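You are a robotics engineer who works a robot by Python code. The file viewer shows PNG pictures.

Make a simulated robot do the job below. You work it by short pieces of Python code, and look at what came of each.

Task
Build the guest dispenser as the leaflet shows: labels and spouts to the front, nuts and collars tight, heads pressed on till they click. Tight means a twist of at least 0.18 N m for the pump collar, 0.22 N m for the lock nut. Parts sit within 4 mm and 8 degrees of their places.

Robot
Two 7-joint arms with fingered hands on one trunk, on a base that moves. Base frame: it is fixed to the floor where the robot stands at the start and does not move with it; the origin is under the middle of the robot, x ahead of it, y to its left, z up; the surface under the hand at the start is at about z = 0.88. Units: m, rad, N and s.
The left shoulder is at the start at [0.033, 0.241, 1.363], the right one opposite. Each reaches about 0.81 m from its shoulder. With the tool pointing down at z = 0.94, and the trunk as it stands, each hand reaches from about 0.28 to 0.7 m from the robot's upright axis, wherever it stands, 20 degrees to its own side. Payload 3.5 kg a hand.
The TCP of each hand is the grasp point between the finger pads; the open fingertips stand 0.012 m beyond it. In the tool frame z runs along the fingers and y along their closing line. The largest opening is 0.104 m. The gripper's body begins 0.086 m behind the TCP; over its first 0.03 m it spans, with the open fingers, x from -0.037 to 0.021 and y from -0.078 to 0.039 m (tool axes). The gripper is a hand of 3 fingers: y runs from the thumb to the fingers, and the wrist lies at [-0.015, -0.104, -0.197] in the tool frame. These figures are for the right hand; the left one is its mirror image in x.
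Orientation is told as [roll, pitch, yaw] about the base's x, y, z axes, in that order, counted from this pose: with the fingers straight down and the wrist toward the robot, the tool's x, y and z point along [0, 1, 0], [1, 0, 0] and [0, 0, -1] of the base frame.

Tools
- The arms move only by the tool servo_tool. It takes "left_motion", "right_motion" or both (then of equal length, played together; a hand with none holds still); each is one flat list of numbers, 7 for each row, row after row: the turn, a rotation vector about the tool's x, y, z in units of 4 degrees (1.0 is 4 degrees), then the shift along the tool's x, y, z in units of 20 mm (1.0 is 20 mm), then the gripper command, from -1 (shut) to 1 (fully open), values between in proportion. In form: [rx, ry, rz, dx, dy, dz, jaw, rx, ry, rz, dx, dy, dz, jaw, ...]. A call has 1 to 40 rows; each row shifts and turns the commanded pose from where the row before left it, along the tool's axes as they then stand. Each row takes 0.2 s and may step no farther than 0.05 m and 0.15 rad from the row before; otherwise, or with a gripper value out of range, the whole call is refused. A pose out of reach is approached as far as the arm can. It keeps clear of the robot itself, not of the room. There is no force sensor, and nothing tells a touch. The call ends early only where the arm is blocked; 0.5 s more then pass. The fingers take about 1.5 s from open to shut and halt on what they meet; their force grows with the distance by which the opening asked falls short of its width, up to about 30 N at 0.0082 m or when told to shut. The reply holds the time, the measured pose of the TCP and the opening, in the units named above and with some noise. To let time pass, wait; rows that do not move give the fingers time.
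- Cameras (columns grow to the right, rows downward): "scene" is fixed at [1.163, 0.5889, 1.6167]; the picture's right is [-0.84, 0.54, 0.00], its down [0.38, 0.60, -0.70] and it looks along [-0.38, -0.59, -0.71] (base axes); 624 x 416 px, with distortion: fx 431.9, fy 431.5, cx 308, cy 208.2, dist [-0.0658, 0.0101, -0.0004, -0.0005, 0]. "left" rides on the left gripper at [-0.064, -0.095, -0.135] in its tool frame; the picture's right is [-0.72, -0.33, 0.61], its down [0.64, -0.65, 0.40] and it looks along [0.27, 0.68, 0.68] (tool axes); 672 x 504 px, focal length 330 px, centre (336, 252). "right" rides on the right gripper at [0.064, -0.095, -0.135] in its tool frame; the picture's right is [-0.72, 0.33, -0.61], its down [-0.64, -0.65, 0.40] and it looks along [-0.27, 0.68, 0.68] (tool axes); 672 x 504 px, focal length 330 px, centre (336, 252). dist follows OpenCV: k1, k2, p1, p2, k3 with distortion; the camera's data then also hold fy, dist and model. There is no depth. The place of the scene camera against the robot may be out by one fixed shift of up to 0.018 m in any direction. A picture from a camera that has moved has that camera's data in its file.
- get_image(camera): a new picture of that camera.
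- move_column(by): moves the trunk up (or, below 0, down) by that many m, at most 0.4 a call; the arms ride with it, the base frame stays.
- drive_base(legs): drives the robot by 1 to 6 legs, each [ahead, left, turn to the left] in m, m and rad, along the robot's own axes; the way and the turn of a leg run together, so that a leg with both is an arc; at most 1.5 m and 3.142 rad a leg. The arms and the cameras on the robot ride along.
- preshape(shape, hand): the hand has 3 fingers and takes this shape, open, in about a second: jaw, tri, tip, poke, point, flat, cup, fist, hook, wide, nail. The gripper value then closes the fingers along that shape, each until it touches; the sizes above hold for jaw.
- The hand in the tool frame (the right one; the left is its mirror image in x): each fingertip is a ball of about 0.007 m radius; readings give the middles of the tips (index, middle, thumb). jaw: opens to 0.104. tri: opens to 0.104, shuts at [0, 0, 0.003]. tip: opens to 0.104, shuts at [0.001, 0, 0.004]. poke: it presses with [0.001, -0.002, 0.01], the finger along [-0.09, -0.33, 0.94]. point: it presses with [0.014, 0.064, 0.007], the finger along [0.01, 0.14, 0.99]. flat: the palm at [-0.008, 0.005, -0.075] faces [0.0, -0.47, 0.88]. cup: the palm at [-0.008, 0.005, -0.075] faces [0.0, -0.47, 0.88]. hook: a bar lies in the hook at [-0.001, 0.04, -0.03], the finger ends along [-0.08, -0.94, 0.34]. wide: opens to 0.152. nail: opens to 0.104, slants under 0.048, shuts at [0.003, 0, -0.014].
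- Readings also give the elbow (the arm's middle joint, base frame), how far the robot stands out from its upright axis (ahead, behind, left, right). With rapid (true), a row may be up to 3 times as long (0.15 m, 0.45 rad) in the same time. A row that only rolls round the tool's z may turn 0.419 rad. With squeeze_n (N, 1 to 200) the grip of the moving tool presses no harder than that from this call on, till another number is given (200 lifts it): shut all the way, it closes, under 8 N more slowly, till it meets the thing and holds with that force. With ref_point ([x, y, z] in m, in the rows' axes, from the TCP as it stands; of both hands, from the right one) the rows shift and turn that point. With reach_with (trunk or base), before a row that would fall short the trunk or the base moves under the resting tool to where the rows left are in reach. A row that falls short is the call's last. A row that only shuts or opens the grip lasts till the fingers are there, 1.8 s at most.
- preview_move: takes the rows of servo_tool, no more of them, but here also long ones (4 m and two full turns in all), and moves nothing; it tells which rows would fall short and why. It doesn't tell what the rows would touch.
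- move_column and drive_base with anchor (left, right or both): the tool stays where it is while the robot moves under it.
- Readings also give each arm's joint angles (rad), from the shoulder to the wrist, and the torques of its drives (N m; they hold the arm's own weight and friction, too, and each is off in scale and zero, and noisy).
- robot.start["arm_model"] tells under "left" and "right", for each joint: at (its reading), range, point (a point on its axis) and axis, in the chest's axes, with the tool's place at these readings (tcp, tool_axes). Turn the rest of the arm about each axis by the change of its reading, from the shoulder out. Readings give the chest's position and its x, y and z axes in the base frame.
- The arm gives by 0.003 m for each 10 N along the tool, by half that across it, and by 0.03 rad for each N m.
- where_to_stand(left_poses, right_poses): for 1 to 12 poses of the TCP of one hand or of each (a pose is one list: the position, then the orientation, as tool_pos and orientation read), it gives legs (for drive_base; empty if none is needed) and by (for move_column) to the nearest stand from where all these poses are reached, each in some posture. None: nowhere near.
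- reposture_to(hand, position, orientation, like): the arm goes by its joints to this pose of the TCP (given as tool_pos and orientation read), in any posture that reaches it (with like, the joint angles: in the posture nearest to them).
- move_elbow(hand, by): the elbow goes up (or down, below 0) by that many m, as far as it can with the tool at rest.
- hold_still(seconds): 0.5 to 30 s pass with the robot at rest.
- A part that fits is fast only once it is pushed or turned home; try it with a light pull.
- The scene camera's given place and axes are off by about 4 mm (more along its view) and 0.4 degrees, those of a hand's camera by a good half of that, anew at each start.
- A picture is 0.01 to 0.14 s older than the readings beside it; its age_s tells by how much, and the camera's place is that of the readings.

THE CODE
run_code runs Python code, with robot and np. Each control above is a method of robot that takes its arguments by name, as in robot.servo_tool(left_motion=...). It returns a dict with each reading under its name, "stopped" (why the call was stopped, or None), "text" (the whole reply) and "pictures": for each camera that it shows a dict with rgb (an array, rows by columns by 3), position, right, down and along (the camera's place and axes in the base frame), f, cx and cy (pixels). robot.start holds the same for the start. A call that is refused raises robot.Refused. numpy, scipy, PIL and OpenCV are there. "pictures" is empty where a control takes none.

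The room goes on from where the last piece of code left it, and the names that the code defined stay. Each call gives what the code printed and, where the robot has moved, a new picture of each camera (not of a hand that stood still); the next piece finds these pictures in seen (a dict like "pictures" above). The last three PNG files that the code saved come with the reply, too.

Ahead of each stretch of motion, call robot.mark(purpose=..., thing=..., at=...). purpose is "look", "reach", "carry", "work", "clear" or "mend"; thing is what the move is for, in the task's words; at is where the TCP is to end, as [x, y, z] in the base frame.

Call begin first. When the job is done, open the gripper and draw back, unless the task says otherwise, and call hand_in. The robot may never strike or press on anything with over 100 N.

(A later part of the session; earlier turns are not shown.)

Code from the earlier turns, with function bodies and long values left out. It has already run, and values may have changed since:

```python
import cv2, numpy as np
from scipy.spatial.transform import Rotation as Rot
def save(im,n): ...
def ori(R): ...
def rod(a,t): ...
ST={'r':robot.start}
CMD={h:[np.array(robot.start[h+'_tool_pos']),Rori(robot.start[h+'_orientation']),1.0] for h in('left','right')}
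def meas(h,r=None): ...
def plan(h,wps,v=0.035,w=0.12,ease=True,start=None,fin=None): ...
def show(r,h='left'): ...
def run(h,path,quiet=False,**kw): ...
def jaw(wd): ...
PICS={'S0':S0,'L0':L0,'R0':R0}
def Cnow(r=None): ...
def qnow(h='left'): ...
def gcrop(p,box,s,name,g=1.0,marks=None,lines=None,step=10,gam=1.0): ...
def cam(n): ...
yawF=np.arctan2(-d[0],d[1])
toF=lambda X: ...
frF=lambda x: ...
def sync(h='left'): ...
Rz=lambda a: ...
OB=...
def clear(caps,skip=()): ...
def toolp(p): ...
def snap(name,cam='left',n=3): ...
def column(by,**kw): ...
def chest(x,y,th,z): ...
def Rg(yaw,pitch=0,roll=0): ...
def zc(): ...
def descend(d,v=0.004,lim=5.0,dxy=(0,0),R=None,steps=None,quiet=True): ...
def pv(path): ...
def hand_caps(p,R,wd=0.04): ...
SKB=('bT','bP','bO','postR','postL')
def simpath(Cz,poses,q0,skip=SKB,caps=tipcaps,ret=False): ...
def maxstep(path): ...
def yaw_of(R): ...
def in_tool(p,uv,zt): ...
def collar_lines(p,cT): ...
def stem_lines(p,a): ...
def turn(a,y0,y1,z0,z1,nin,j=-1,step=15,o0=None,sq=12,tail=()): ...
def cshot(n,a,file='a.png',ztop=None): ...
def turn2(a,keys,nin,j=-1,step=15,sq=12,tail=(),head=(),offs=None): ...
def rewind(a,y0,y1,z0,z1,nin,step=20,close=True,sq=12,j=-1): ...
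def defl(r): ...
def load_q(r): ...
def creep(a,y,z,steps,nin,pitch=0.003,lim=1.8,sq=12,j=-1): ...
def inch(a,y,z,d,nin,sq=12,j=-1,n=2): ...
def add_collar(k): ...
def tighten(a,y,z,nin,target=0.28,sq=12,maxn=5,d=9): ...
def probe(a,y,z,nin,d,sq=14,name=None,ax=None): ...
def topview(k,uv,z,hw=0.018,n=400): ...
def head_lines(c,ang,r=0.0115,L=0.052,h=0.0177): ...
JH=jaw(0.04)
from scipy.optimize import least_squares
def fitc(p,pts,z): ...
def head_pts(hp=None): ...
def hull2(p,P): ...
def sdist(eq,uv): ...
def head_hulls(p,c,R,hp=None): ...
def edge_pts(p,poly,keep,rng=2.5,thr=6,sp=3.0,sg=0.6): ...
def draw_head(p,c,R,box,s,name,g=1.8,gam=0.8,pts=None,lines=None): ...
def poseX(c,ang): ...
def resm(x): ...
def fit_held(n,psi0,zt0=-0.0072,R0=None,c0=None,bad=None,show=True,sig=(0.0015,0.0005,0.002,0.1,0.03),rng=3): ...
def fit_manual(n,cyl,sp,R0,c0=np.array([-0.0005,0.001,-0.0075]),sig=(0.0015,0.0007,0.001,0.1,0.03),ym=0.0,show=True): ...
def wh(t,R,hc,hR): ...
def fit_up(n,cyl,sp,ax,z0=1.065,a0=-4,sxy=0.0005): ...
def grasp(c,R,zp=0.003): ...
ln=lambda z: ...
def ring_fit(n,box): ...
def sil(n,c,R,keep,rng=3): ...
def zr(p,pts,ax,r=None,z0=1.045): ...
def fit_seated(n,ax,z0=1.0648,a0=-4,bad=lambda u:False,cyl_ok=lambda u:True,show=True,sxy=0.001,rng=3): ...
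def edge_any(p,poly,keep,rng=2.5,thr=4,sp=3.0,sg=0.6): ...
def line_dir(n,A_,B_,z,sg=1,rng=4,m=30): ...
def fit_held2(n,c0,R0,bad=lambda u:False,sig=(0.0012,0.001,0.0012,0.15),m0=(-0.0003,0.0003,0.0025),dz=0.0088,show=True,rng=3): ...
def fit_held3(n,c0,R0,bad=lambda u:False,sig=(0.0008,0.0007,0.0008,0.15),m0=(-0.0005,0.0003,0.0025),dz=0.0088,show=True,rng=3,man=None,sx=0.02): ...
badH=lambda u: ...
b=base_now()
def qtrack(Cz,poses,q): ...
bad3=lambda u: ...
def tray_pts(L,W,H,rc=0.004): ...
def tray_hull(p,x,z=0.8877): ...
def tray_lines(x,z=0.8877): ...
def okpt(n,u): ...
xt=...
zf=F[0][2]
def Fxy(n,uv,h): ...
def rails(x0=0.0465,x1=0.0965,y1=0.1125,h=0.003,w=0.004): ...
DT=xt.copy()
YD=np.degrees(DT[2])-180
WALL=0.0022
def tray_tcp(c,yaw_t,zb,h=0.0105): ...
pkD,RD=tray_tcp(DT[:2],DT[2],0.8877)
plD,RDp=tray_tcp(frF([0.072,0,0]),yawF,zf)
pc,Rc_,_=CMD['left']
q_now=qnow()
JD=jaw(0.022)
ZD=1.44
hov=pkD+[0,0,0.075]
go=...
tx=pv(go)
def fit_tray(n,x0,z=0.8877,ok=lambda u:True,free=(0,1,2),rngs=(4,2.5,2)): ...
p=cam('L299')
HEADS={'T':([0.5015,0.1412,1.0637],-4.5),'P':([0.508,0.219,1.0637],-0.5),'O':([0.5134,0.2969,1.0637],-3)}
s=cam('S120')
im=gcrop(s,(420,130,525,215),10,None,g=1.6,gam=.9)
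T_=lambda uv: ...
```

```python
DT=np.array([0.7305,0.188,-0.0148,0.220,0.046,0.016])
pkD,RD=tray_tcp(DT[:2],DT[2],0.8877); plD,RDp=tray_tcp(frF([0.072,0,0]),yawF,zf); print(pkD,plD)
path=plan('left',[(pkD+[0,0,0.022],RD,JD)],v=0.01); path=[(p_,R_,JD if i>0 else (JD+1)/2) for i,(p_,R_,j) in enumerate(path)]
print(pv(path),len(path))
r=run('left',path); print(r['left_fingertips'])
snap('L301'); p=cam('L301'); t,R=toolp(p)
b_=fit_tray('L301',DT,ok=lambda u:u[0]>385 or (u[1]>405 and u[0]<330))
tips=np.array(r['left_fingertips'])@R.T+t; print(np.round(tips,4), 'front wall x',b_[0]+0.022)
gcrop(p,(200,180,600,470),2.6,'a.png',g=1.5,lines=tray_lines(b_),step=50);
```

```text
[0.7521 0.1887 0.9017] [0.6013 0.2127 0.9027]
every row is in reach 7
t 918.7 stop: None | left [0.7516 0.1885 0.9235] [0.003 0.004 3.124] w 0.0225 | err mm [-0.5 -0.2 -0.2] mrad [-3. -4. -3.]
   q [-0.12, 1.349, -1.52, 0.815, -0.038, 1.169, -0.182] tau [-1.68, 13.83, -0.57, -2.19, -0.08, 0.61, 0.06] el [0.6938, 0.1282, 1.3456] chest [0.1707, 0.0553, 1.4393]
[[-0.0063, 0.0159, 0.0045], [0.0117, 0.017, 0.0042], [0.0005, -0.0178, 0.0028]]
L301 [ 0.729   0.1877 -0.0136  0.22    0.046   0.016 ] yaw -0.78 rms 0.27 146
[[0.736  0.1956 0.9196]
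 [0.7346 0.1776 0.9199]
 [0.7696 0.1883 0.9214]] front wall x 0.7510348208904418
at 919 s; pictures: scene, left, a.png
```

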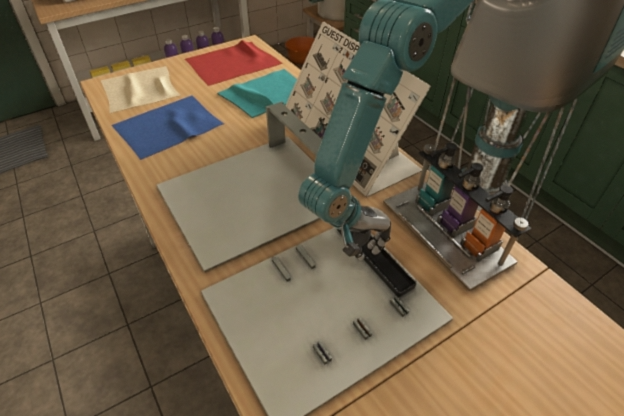

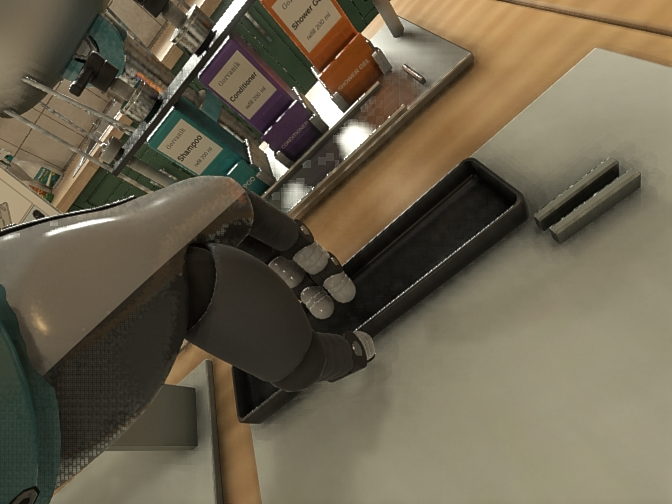

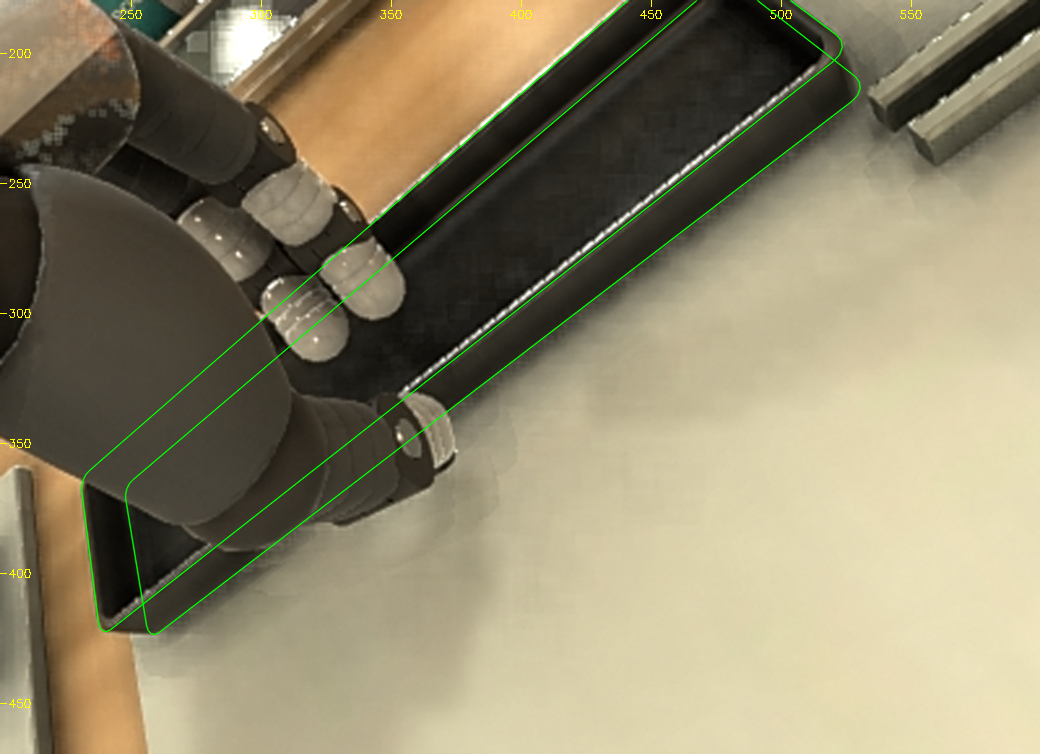

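```python
PIT=rod([1,0,0],np.radians(-5)); gp=np.array([0.001,-0.0003,0.0035])
RD=Rg(DT[2]-np.pi)@PIT; pkD=np.array([0.7516,0.1877,0.8877+0.0108])-RD@gp
path=plan('left',[(pkD,RD,JD)],v=0.007,w=0.03); print(pv(path),len(path),pkD)
r=run('left',path); t,R=meas('left'); print(np.round(np.array(r['left_fingertips'])@R.T+t,4))
snap('L302'); p=cam('L302')
b_=fit_tray('L302',DT,ok=lambda u:u[0]>385 or (u[1]>400 and u[0]<330))
gcrop(p,(200,180,600,470),2.6,'a.png',g=1.5,lines=tray_lines(b_),step=50);
```

```text
every row is in reach 5 [0.7516 0.1887 0.902 ]
t 920.2 stop: None | left [0.7514 0.1898 0.9046] [-0.001 -0.073  3.125] w 0.0226 | err mm [-0.2  1.1  2.6] mrad [  1. -14.  -2.]
   q [-0.096, 1.037, -1.421, 0.222, -0.175, 1.525, -0.164] tau [-1.38, 12.3, -0.08, -2.86, -0.2, 0.66, 0.14] el [0.6515, 0.1225, 1.2641] chest [0.1719, 0.0547, 1.4412]
[[0.7338 0.1969 0.9023]
 [0.7327 0.1788 0.9021]
 [0.7704 0.1896 0.9005]]
L302 [ 0.7298  0.1886 -0.0134  0.22    0.046   0.016 ] yaw -0.77 rms 0.30 153
at 920 s; pictures: scene, left, a.png
```

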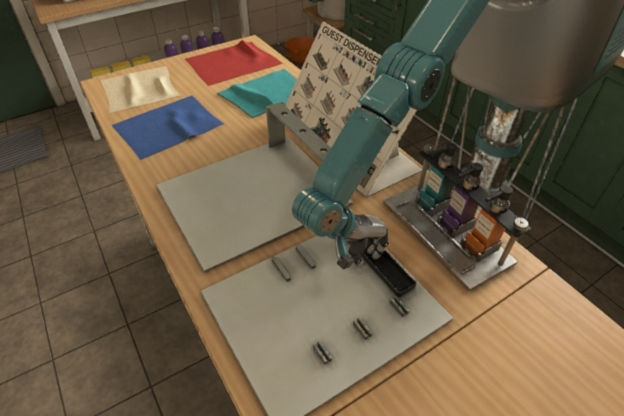

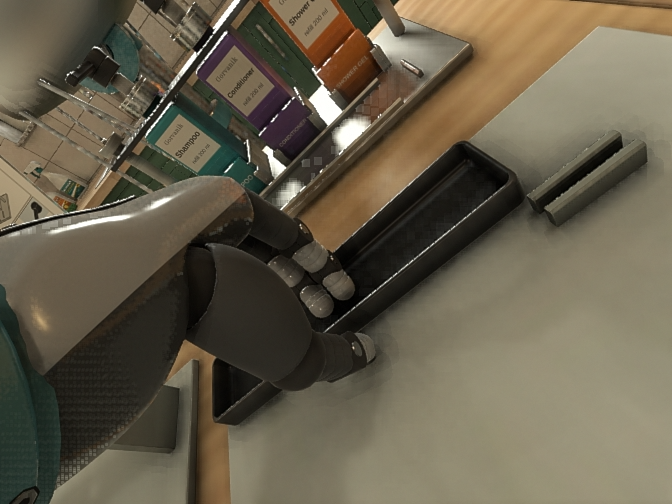

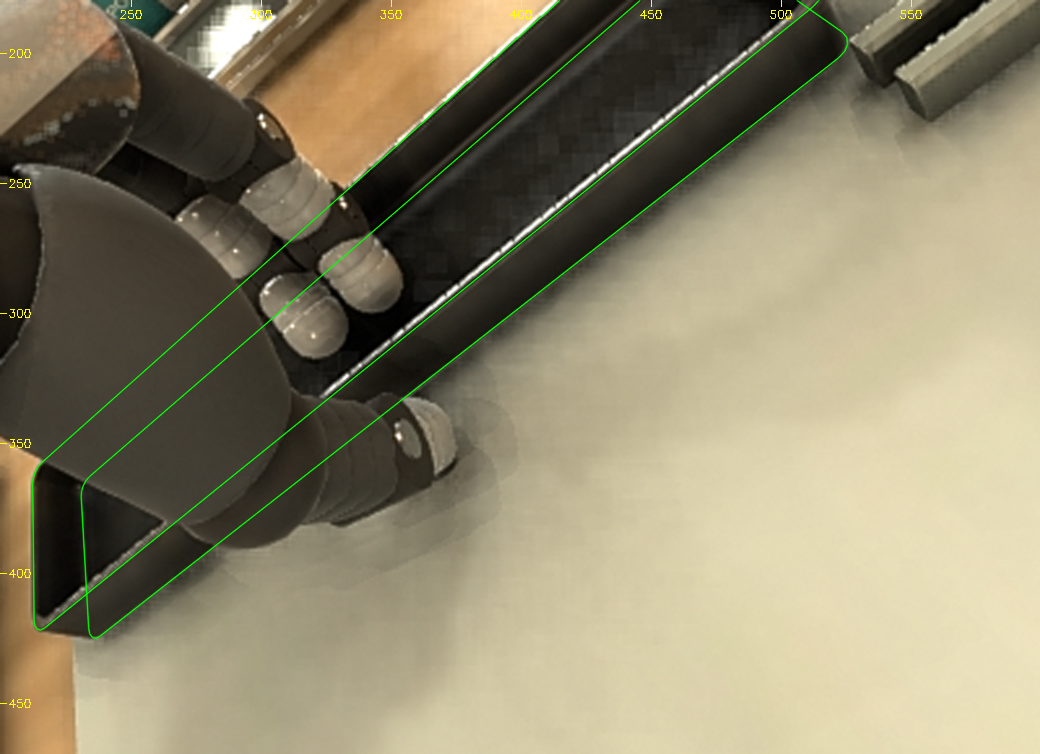

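```python
column(-0.0035); sync(); r=ST['r']; t,R=meas('left'); print(np.round(np.array(r['left_fingertips'])@R.T+t,4))
snap('L303'); p=cam('L303')
b_=fit_tray('L303',DT,ok=lambda u:u[0]>385 or (u[1]>400 and u[0]<330)); print(toolp(p)[0])
gcrop(p,(260,230,440,400),5,'a.png',g=1.8,lines=tray_lines(b_),step=20);
```

```text
t 920.8 stop: None | left [0.7513 0.189  0.9022] [-0.002 -0.073  3.125] w 0.0228 | err mm [-0.3  0.3  3.7] mrad [  2. -14.  -2.]
   q [-0.173, 1.049, -1.066, 0.267, -0.464, 1.518, -0.122] tau [-0.73, 11.5, 0.14, -3.21, -0.13, 0.5, 0.1] el [0.6534, 0.1279, 1.266] chest [0.1701, 0.0545, 1.4365]
   chest axes [[0.1508, -0.9884, -0.0155], [0.9886, 0.1508, 0.0002], [0.0021, -0.0153, 0.9999]] right [-0.1144, -0.4483, 1.2677]
[[0.7337 0.1961 0.8999]
 [0.7326 0.178  0.8997]
 [0.7703 0.1888 0.8981]]
L303 [ 0.7294  0.1886 -0.0121  0.22    0.046   0.016 ] yaw -0.70 rms 0.41 151
[0.7517 0.1896 0.9027]
at 921 s; pictures: scene, right, a.png
```

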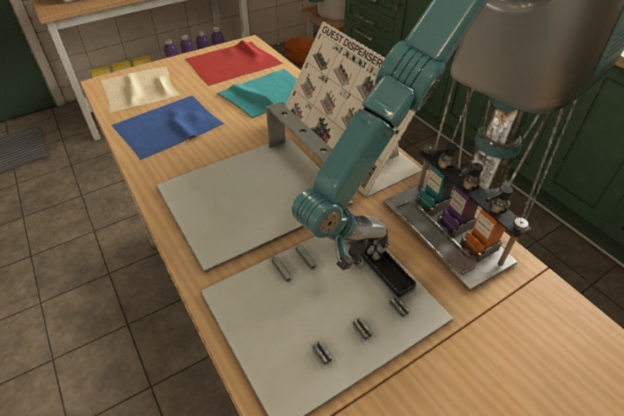

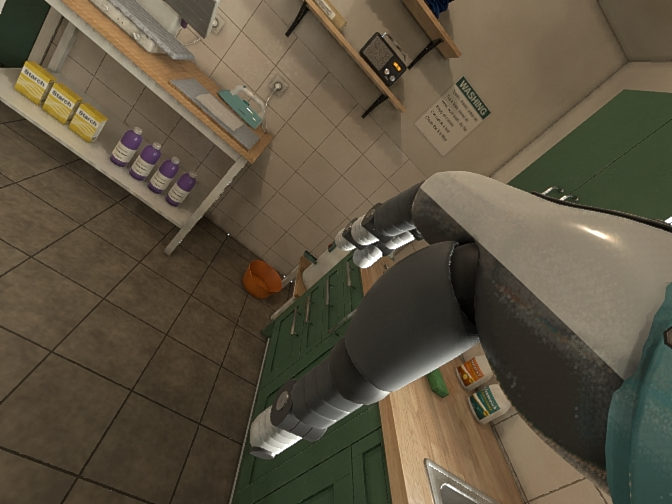

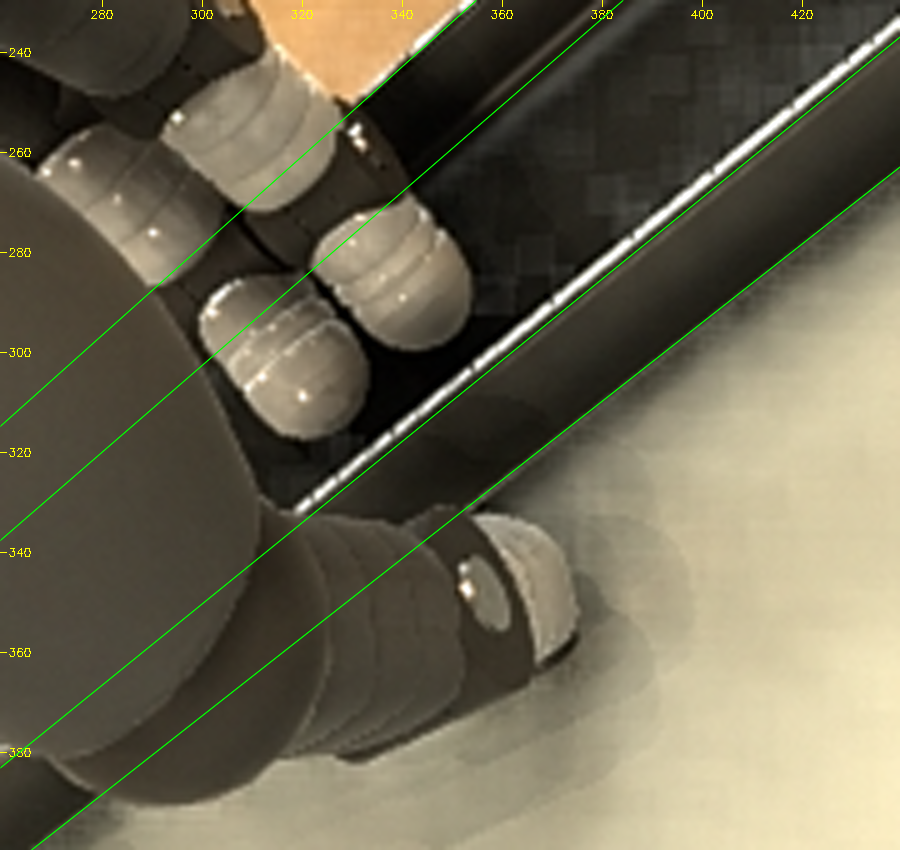

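```python
r=run('left',[(CMD['left'][0],CMD['left'][1],-1)],squeeze_n=15); t,R=meas('left'); print(r['left_fingertips'],np.round(np.array(r['left_fingertips'])@R.T+t,4))
snap('L304'); p=cam('L304')
gcrop(p,(190,120,550,440),3,'a.png',g=1.6,lines=tray_lines(b_),step=50);
```

```text
t 922.2 stop: None | left [0.7514 0.189  0.9026] [-0.002 -0.073  3.127] w 0.0017 | err mm [0.1 0.  0.4] mrad [-0. -0.  2.]
   q [-0.173, 1.049, -1.07, 0.267, -0.463, 1.518, -0.122] tau [-0.66, 10.76, 0.3, -2.85, -0.08, 0.43, -0.01] el [0.6534, 0.1279, 1.266] chest [0.17, 0.0546, 1.4366]
[[-0.0051, 0.0043, 0.0025], [0.0105, 0.0057, 0.003], [0.0001, -0.0089, 0.0028]] [[0.747  0.1942 0.9004]
 [0.7453 0.1786 0.9   ]
 [0.7601 0.1888 0.8992]]
at 922 s; pictures: scene, left, a.png
```

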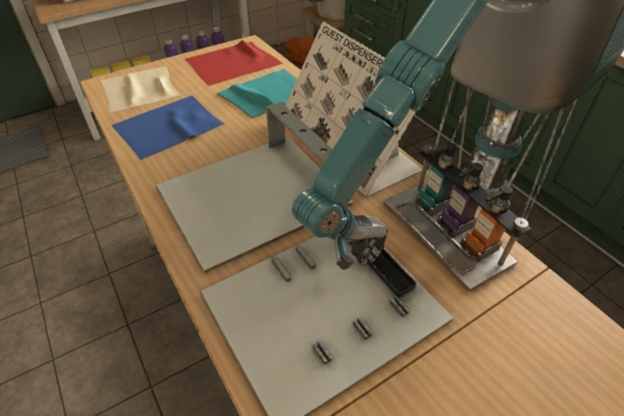

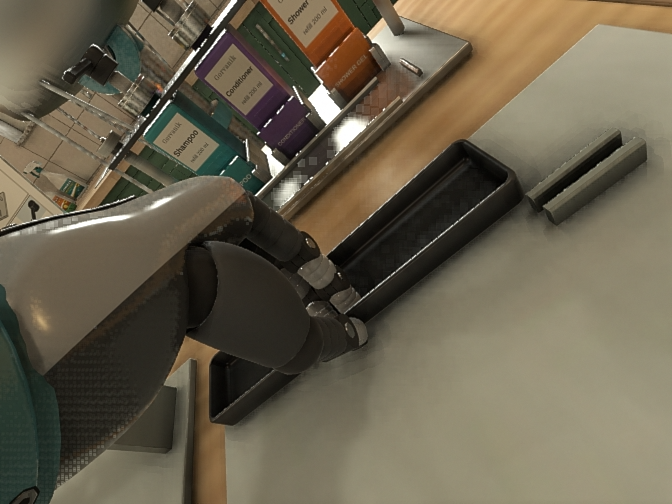

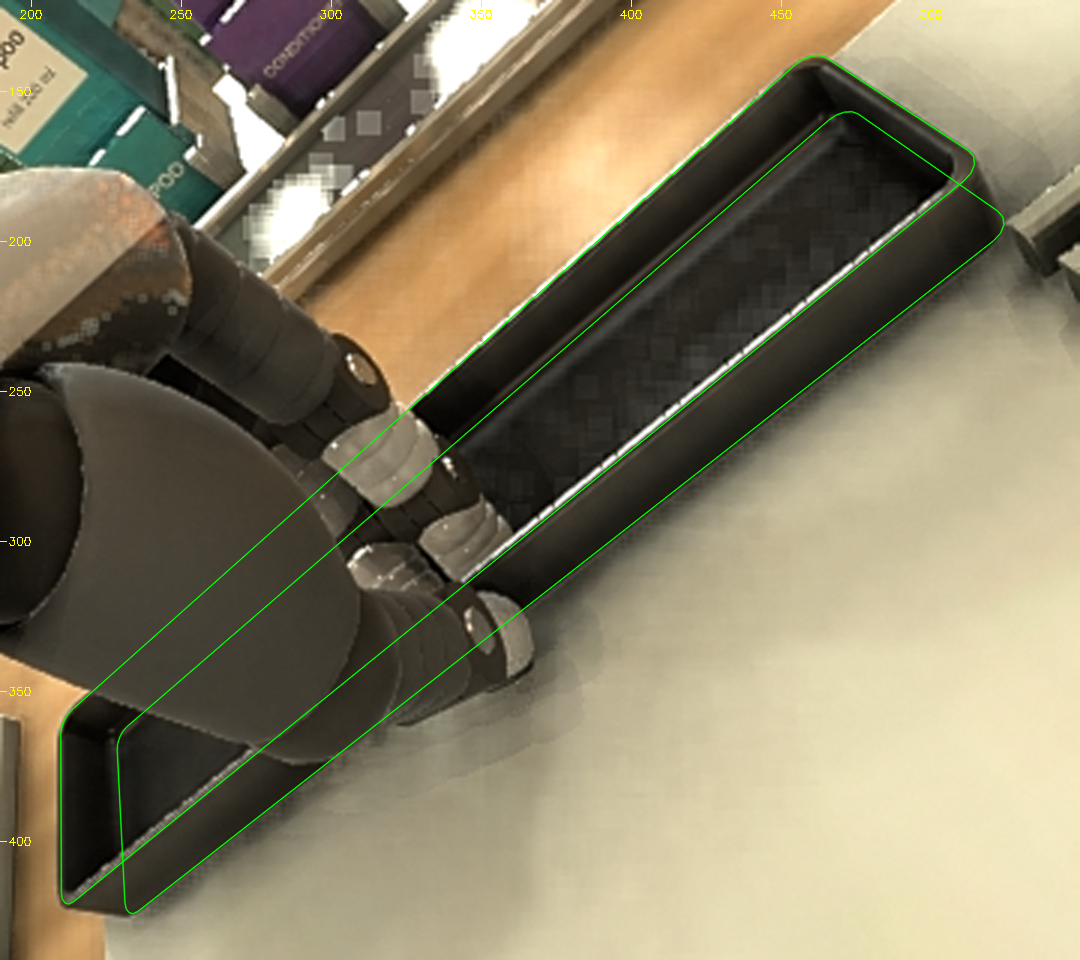

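```python
robot.mark(purpose='carry',thing='drip tray',at=[float(x_) for x_ in plD])
t0,R0=toolp(cam('L304')); tc=R0.T@(np.r_[b_[:2],0.8877]-t0); tR=R0.T@Rz(b_[2])
pc,Rc_,_=CMD['left']
path=plan('left',[(pc+[-0.002,0,0.012],Rc_,-1),(pc+[-0.012,0.002,0.026],Rc_,-1)],v=0.008); print(pv(path),len(path))
r=run('left',path); print(r['left_fingertips'])
snap('L305')
def fit_tray6(n,c0,R0,ok,show=True,rngs=(6,3,2),sg=0.001):
    p=cam(n); t,R=toolp(p); P=tray_pts(*DT[3:6]); x=np.zeros(6); piv=gp
    def pose(x): Dd=Rot.from_rotvec(x[3:]).as_matrix(); return piv+x[:3]+Dd@(c0-piv),Dd@R0
    hl=lambda x:hull2(p,(P@pose(x)[1].T+pose(x)[0])@R.T+t)
    for rg in rngs:
        Ee=edge_pts(p,hl(x)[0],lambda u:3<u[0]<668 and 3<u[1]<500 and ok(u),rng=rg,thr=6,sp=3)
        s=least_squares(lambda x:np.r_[sdist(hl(x)[1],Ee)/0.6,x[:3]/sg],x,loss='soft_l1',x_scale=[1e-3]*3+[.02]*3); x=s.x
    c,Rr=pose(x); W=R@Rr; sd=np.sqrt(np.diag(np.linalg.inv(s.jac.T@s.jac)))
    print('slip mm',np.round(x[:3]*1e3,1),'deg',np.round(np.degrees(x[3:]),1),'sd',np.round(np.degrees(sd[3:]),2),'rms %.2f'%(np.std(s.fun)*.6))
    print('bottom centre',t+R@c,'F',np.round(toF(t+R@c)*1e3,1),'up',W[:,2],'yaw %.2f'%np.degrees(np.arctan2(-W[0,1],W[1,1])))
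    if show:
        Q=(P@Rr.T+c)@R.T+t; m=len(Q)//2; gcrop(p,(190,110,560,450),3,'a.png',g=1.6,lines=[np.vstack([Q[:m],Q[:1]]),np.vstack([Q[m:],Q[m:m+1]])],marks=None,step=50)
    return c,Rr
okT=lambda u:(u[0]>372 or (u[0]>335 and u[1]<255)) or (u[1]>358 and u[0]<275)
tc2,tR2=fit_tray6('L305',tc,tR,okT)
```

```text
every row is in reach 5
t 923.6 stop: None | left [0.7379 0.1895 0.9261] [-0.003 -0.07   3.124] w 0.0011 | err mm [-1.4 -1.5 -2.1] mrad [ 1. -3. -1.]
   q [-0.445, 1.316, -1.002, 0.799, -0.284, 1.262, -0.082] tau [-1.47, 11.58, 0.1, -2.62, -0.08, 0.94, 0.08] el [0.6889, 0.1478, 1.3413] chest [0.1706, 0.0561, 1.436]
[[-0.0051, 0.0043, 0.0025], [0.0099, 0.0049, 0.0032], [-0.0002, -0.0085, 0.0028]]
slip mm [ 0.2  0.3 -1.2] deg [ 1.6 -0.2  0.4] sd [0.32 0.18 0.13] rms 0.24
bottom centre [0.7172 0.1891 0.9121] F [210.9 -14.5  23.4] up [-0.0303 -0.0024  0.9995] yaw -1.23
at 924 s; pictures: scene, left, a.png
```

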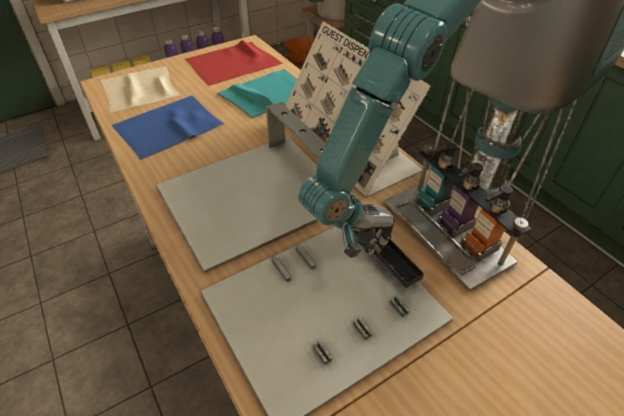

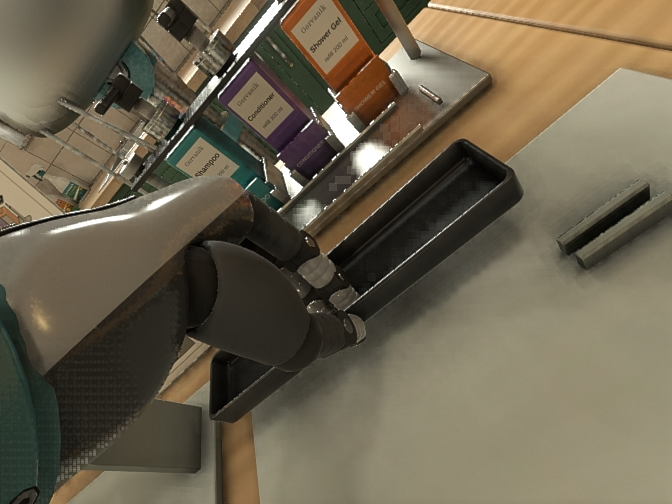

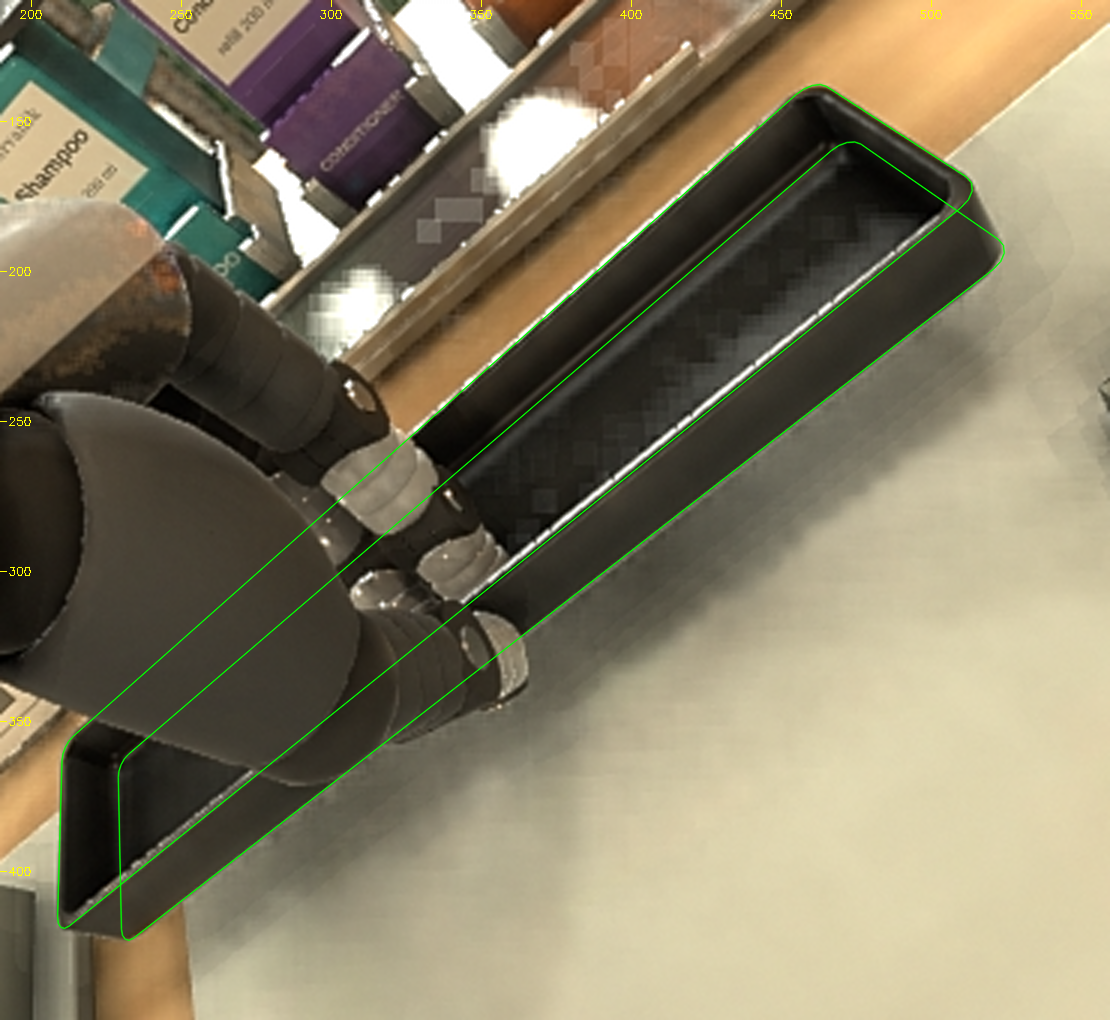

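```python
def tray_goal(tc_,tR_,h,dF=(0,0),dyaw=0):
    Rw=Rz(yawF+dyaw)@tR_.T; return frF([0.072+dF[0],dF[1],h])-Rw@tc_,Rw
pg,Rg_=tray_goal(tc2,tR2,0.011); print(pg,ori(Rg_))
path=plan('left',[(pg+[0.03,-0.003,0.010],Rg_,-1),(pg,Rg_,-1)],v=0.02); print(pv(path),len(path),simpath(Cnow(),path,qnow(),(),caps=hand_caps))
r=run('left',path); print(r['left_fingertips'])
snap('L306'); snap('S121','scene')
tc3,tR3=fit_tray6('L306',tc2,tR2,okT,rngs=(2.5,2),show=False)
p=cam('L306'); t,R=toolp(p); Q=(tray_pts(*DT[3:6])@tR3.T+tc3)@R.T+t; m=len(Q)//2
gcrop(p,(190,100,570,470),3,'a.png',g=1.3,lines=[np.vstack([Q[:m],Q[:1]]),np.vstack([Q[m:],Q[m:m+1]])]+[(l,(255,0,0)) for l in rails(0.047,0.097,0.112)],step=50);
```

```text
[0.6024 0.2131 0.9139] [ 0.0005 -0.1006  3.0767]
every row is in reach 9 ((0.8, 6, 0), 'step 0.25', (0.013, 'mid', 'bP', 8), array([-0.2 ,  1.45, -1.56,  1.44,  0.  ,  0.74, -0.3 ]))
t 925.8 stop: None | left [0.6029 0.2126 0.9135] [ 0.006 -0.102  3.077] w 0.0011 | err mm [ 0.5 -0.5 -0.4] mrad [-5.  2.  1.]
   q [-0.653, 1.431, -1.038, 1.435, -0.122, 0.745, -0.218] tau [-1.98, 8.78, -1.07, -0.44, -0.11, 0.97, 0.14] el [0.6991, 0.1496, 1.3739] chest [0.1707, 0.056, 1.436]
[[-0.0051, 0.0043, 0.0025], [0.0099, 0.0049, 0.0032], [-0.0002, -0.0085, 0.0028]]
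slip mm [-0.1  0.1  0. ] deg [ 0.3 -0.1 -0.2] sd [0.3  0.16 0.12] rms 0.35
bottom centre [0.5806 0.2128 0.8998] F [73.  -0.3 11.1] up [-0.0028  0.0043  1.    ] yaw -3.66
at 926 s; pictures: scene, left, a.png
```

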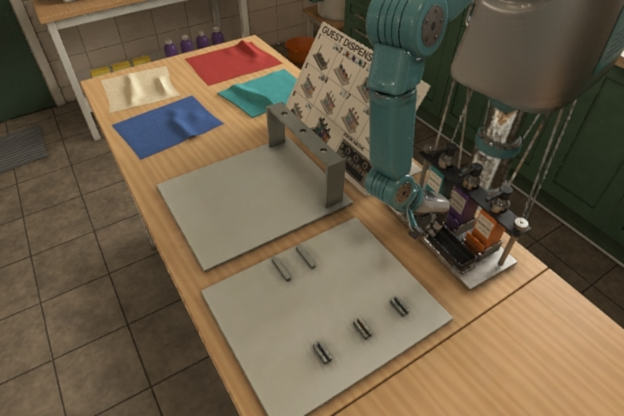

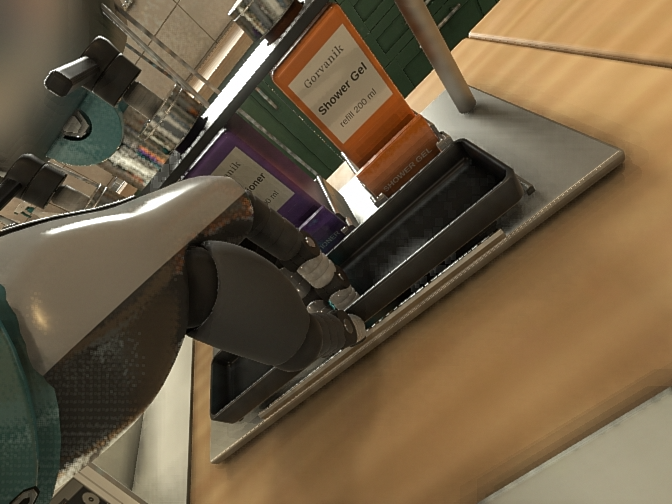

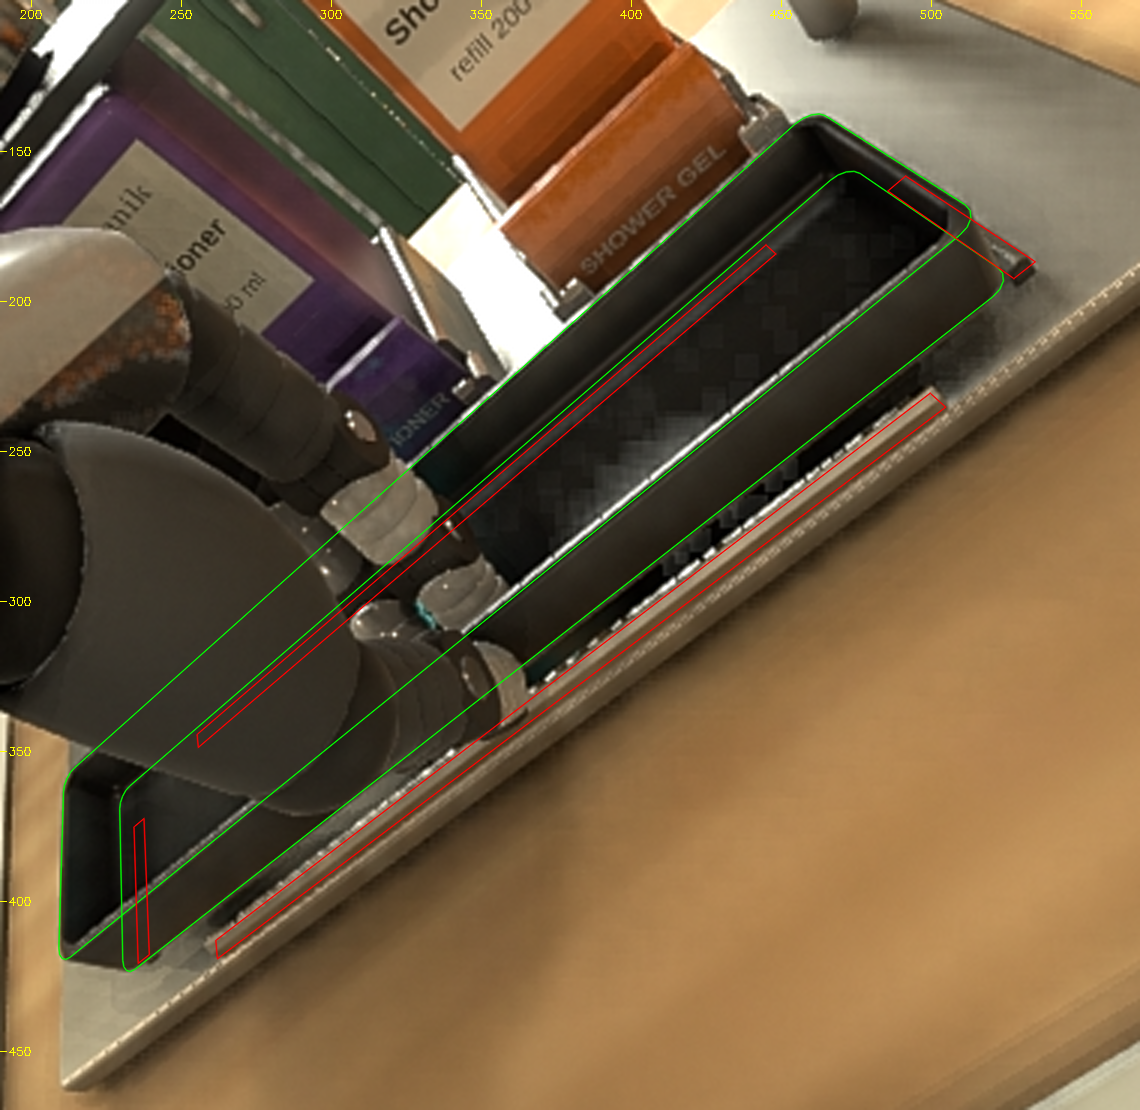

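```python
p=cam('L306'); RL=[(l,(255,0,0)) for l in rails(0.047,0.097,0.112)]+[(np.array([frF([.101,y_,0]) for y_ in(-.149,.149)]),(0,255,255))]
a1=gcrop(p,(460,165,550,260),6,None,g=1.4); a2=gcrop(p,(460,165,550,260),6,None,g=1.4,lines=RL)
b1=gcrop(p,(205,385,295,470),6,None,g=1.4); b2=gcrop(p,(205,385,295,470),6,None,g=1.4,lines=RL)
save(np.vstack([np.hstack([a1,a2]),np.hstack([b1,b2])]),'a.png')
s=cam('S121'); t,R=toolp(p); Q=(tray_pts(*DT[3:6])@tR3.T+tc3)@R.T+t
gcrop(s,(380,185,520,295),7,'b.png',g=1.3,lines=[np.vstack([Q[m:],Q[m:m+1]])]+RL);
```

```text
at 926 s; pictures: a.png, b.png
```

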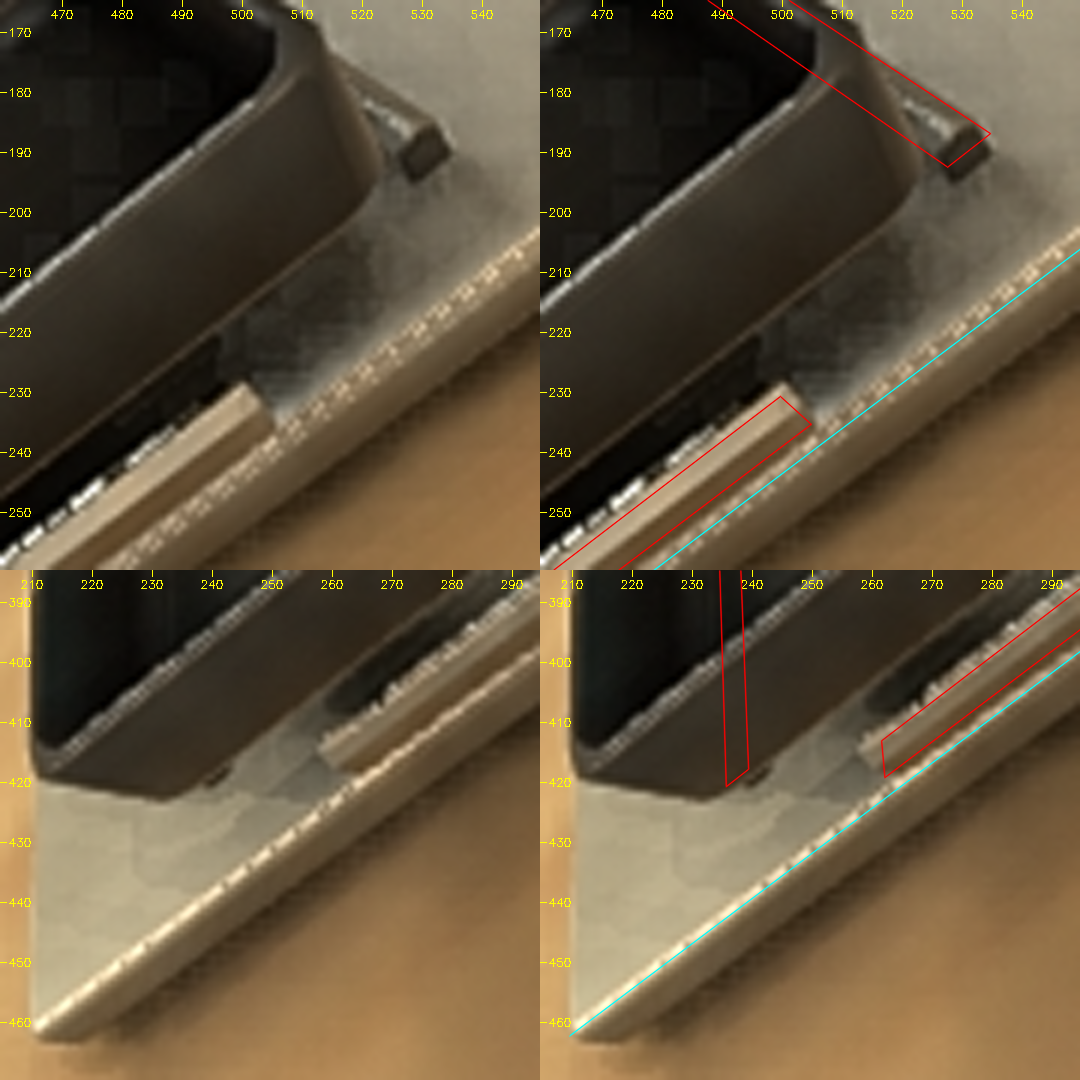

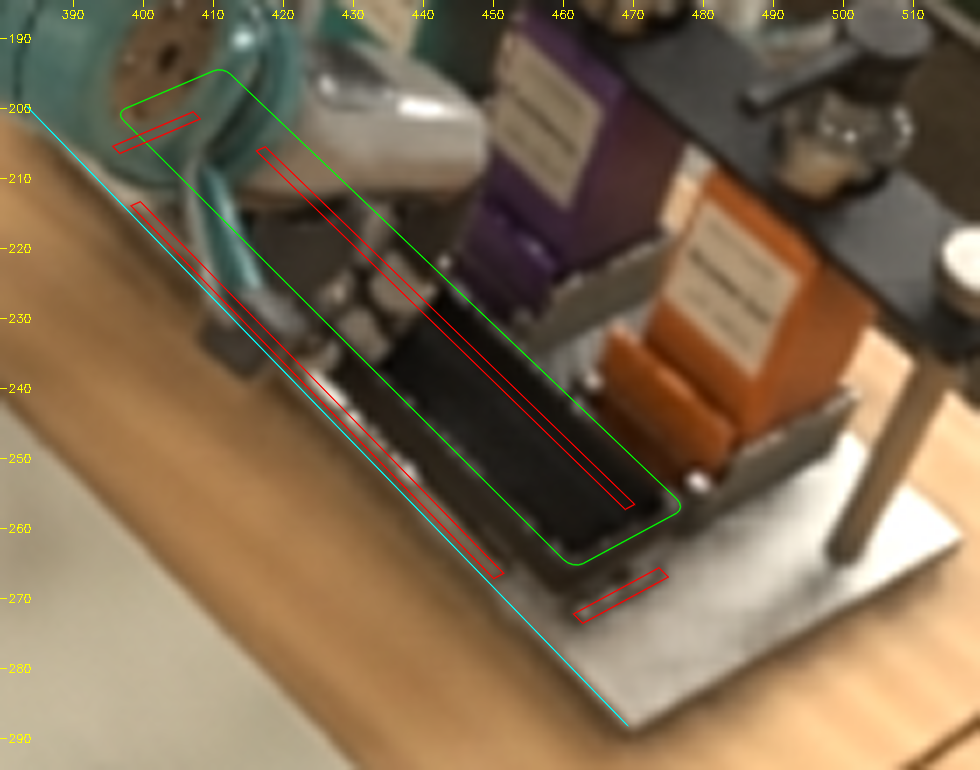

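```python
for nm,uv,h in(('front rail foot, orange end',(505,236.3),0),('front rail foot, teal end',(262,418.5),0),('front rail top inner, orange',(500.5,228.3),0.003),('front rail top inner, teal',(257.7,414),0.003),('end rail foot inner',(528.7,195),0),('end rail foot outer',(535,190),0),('end rail top',(531.5,185),0.003),('teal end rail foot inner',(243,418.5),0),('base corner teal',(210.5,460.5),0),('base edge',(548,204),0)):
    print(nm,Fxy('L306',uv,h))
p=cam('L306'); t,R=toolp(p); print([np.round(toF(t+R@(tc3+tR3@[sx*.023,sy*.11,0]))*1e3,1) for sx in(1,-1) for sy in(1,-1)])
```

```text
front rail foot, orange end [99.5 90.1  0. ]
front rail foot, teal end [ 98.5 -93.2   0. ]
front rail top inner, orange [96.3 91.1  3. ]
front rail top inner, teal [ 95.9 -93.6   3. ]
end rail foot inner [ 88.4 112.2   0. ]
end rail foot outer [ 88.4 115.8   0. ]
end rail top [ 87.  115.9   3. ]
teal end rail foot inner [  89.1 -111.9    0. ]
base corner teal [ 100.4 -147.8    0. ]
base edge [ 99.6 113.8   0. ]
[array([ 95.4, 109.8,  10.7]), array([  96.6, -110.2,   11.6]), array([ 49.4, 109.6,  10.6]), array([  50.6, -110.4,   11.5])]
at 926 s; pictures: none, as the robot has not moved
```

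```python
pc,Rc_,_=CMD['left']; D=Rz(-0.0073); dF=Rz(yawF)@np.array([-0.0019,0.0004,-0.0062])
path=plan('left',[(pc+dF,D@Rc_,-1)],v=0.002); r=run('left',path); rA=r
snap('L307'); tc3,tR3=fit_tray6('L307',tc3,tR3,okT,rngs=(2,1.5),show=False)
p=cam('L307'); t,R=toolp(p); print([np.round(toF(t+R@(tc3+tR3@[sx*.023,sy*.11,0]))*1e3,1) for sx in(1,-1) for sy in(1,-1)])
RL=[(l,(255,0,0)) for l in rails(0.0462,0.0962,0.112,w=0.0032)]
a1=gcrop(p,(460,160,550,255),6,None,g=1.4); a2=gcrop(p,(460,160,550,255),6,None,g=1.4,lines=RL)
b1=gcrop(p,(200,380,290,465),6,None,g=1.4); b2=gcrop(p,(200,380,290,465),6,None,g=1.4,lines=RL)
save(np.vstack([np.hstack([a1,a2]),np.hstack([b1,b2])]),'a.png')
```

```text
t 927.1 stop: None | left [0.6002 0.2144 0.9065] [ 0.005 -0.101  3.07 ] w 0.0011 | err mm [-0.3  0.8 -1.2] mrad [-4.  1.  1.]
   q [-0.634, 1.405, -1.042, 1.415, -0.161, 0.742, -0.195] tau [-2.12, 8.9, -1.06, -0.06, -0.12, 0.78, 0.14] el [0.6957, 0.151, 1.3685] chest [0.1706, 0.056, 1.436]
slip mm [-0.1 -0.1 -0.2] deg [ 0.3 -0.  -0.3] sd [0.31 0.17 0.13] rms 0.32
bottom centre [0.5781 0.214  0.8929] F [70.4  0.8  4.2] up [-0.008   0.0014  1.    ] yaw -3.75
[array([ 93. , 110.9,   4.3]), array([  93.8, -109.1,    4.5]), array([ 47. , 110.7,   3.9]), array([  47.8, -109.3,    4.1])]
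at 927 s; pictures: scene, left, a.png
```

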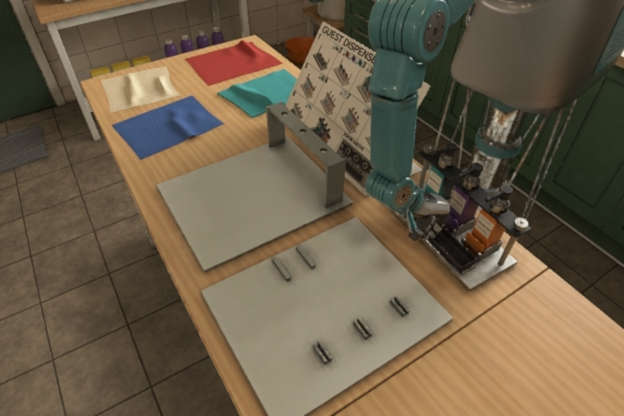

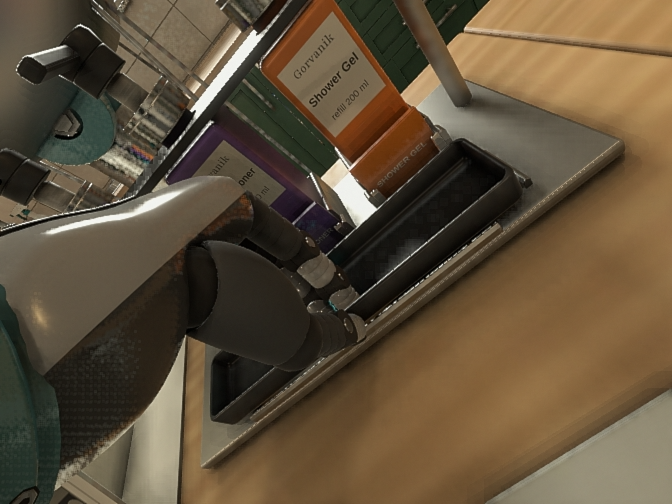

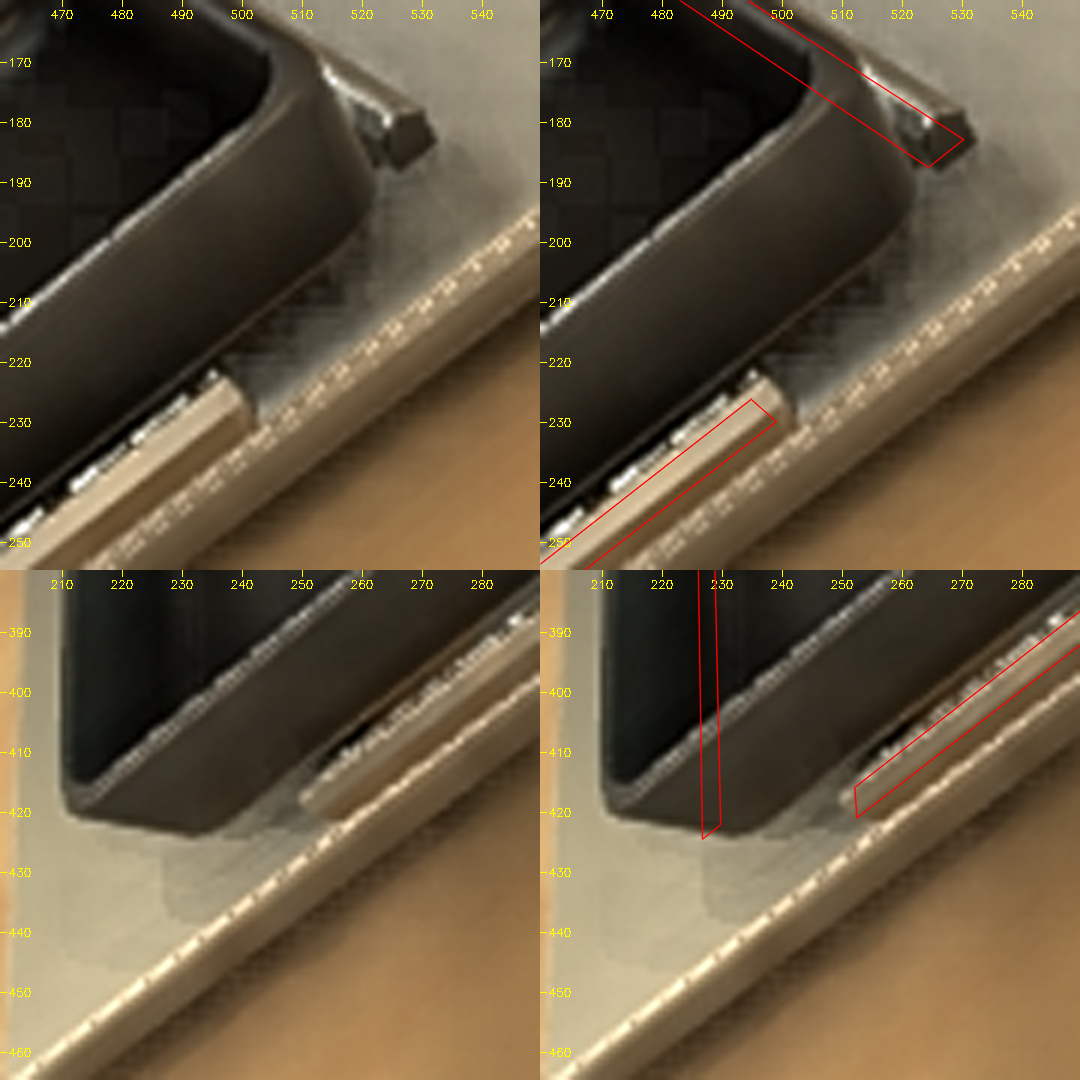

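```python
descend(0,steps=[0.0047],dxy=(0.0005,-0.0002),v=0.0016,lim=5); show(ST['r']); print(ST['r']['left_fingertips'])
snap('L308'); tc3,tR3=fit_tray6('L308',tc3,tR3,okT,rngs=(2,1.5),show=False)
p=cam('L308'); t,R=toolp(p); print([np.round(toF(t+R@(tc3+tR3@[sx*.023,sy*.11,0]))*1e3,1) for sx in(1,-1) for sy in(1,-1)])
a1=gcrop(p,(460,160,550,255),6,None,g=1.4); a2=gcrop(p,(320,280,410,375),6,None,g=1.4)
b1=gcrop(p,(200,380,290,465),6,None,g=1.4); b2=gcrop(p,(410,115,500,200),6,None,g=1.4)
save(np.vstack([np.hstack([a1,a2]),np.hstack([b1,b2])]),'a.png')
```

```text
down 4.7 mm: force [ 1.3 -0.1  8.8] give mm [1.1 0.2 3. ] w 0.0012
t 927.9 stop: None | left [0.6018 0.2144 0.9048] [ 0.003 -0.101  3.072] w 0.0012 | err mm [0.8 1.  1.8] mrad [-2.  1.  3.]
   q [-0.628, 1.4, -1.042, 1.407, -0.168, 0.745, -0.188] tau [-1.12, 6.36, -0.39, -0.51, -0.04, 0.03, 0.07] el [0.6971, 0.1472, 1.3676] chest [0.1702, 0.0558, 1.4361]
[[-0.0051, 0.0043, 0.0025], [0.0101, 0.006, 0.0031], [-0.0011, -0.0071, 0.0021]]
slip mm [ 0.1 -0.3  0.6] deg [-1.1  0.1 -0.1] sd [0.34 0.19 0.15] rms 0.49
bottom centre [0.5793 0.2138 0.8906] F [71.6  0.6  1.9] up [0.0097 0.001  1.    ] yaw -3.65
[array([ 94. , 110.8,   1.5]), array([  95.2, -109.2,    1.8]), array([ 48. , 110.5,   1.9]), array([  49.2, -109.5,    2.3])]
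at 928 s; pictures: scene, a.png
```

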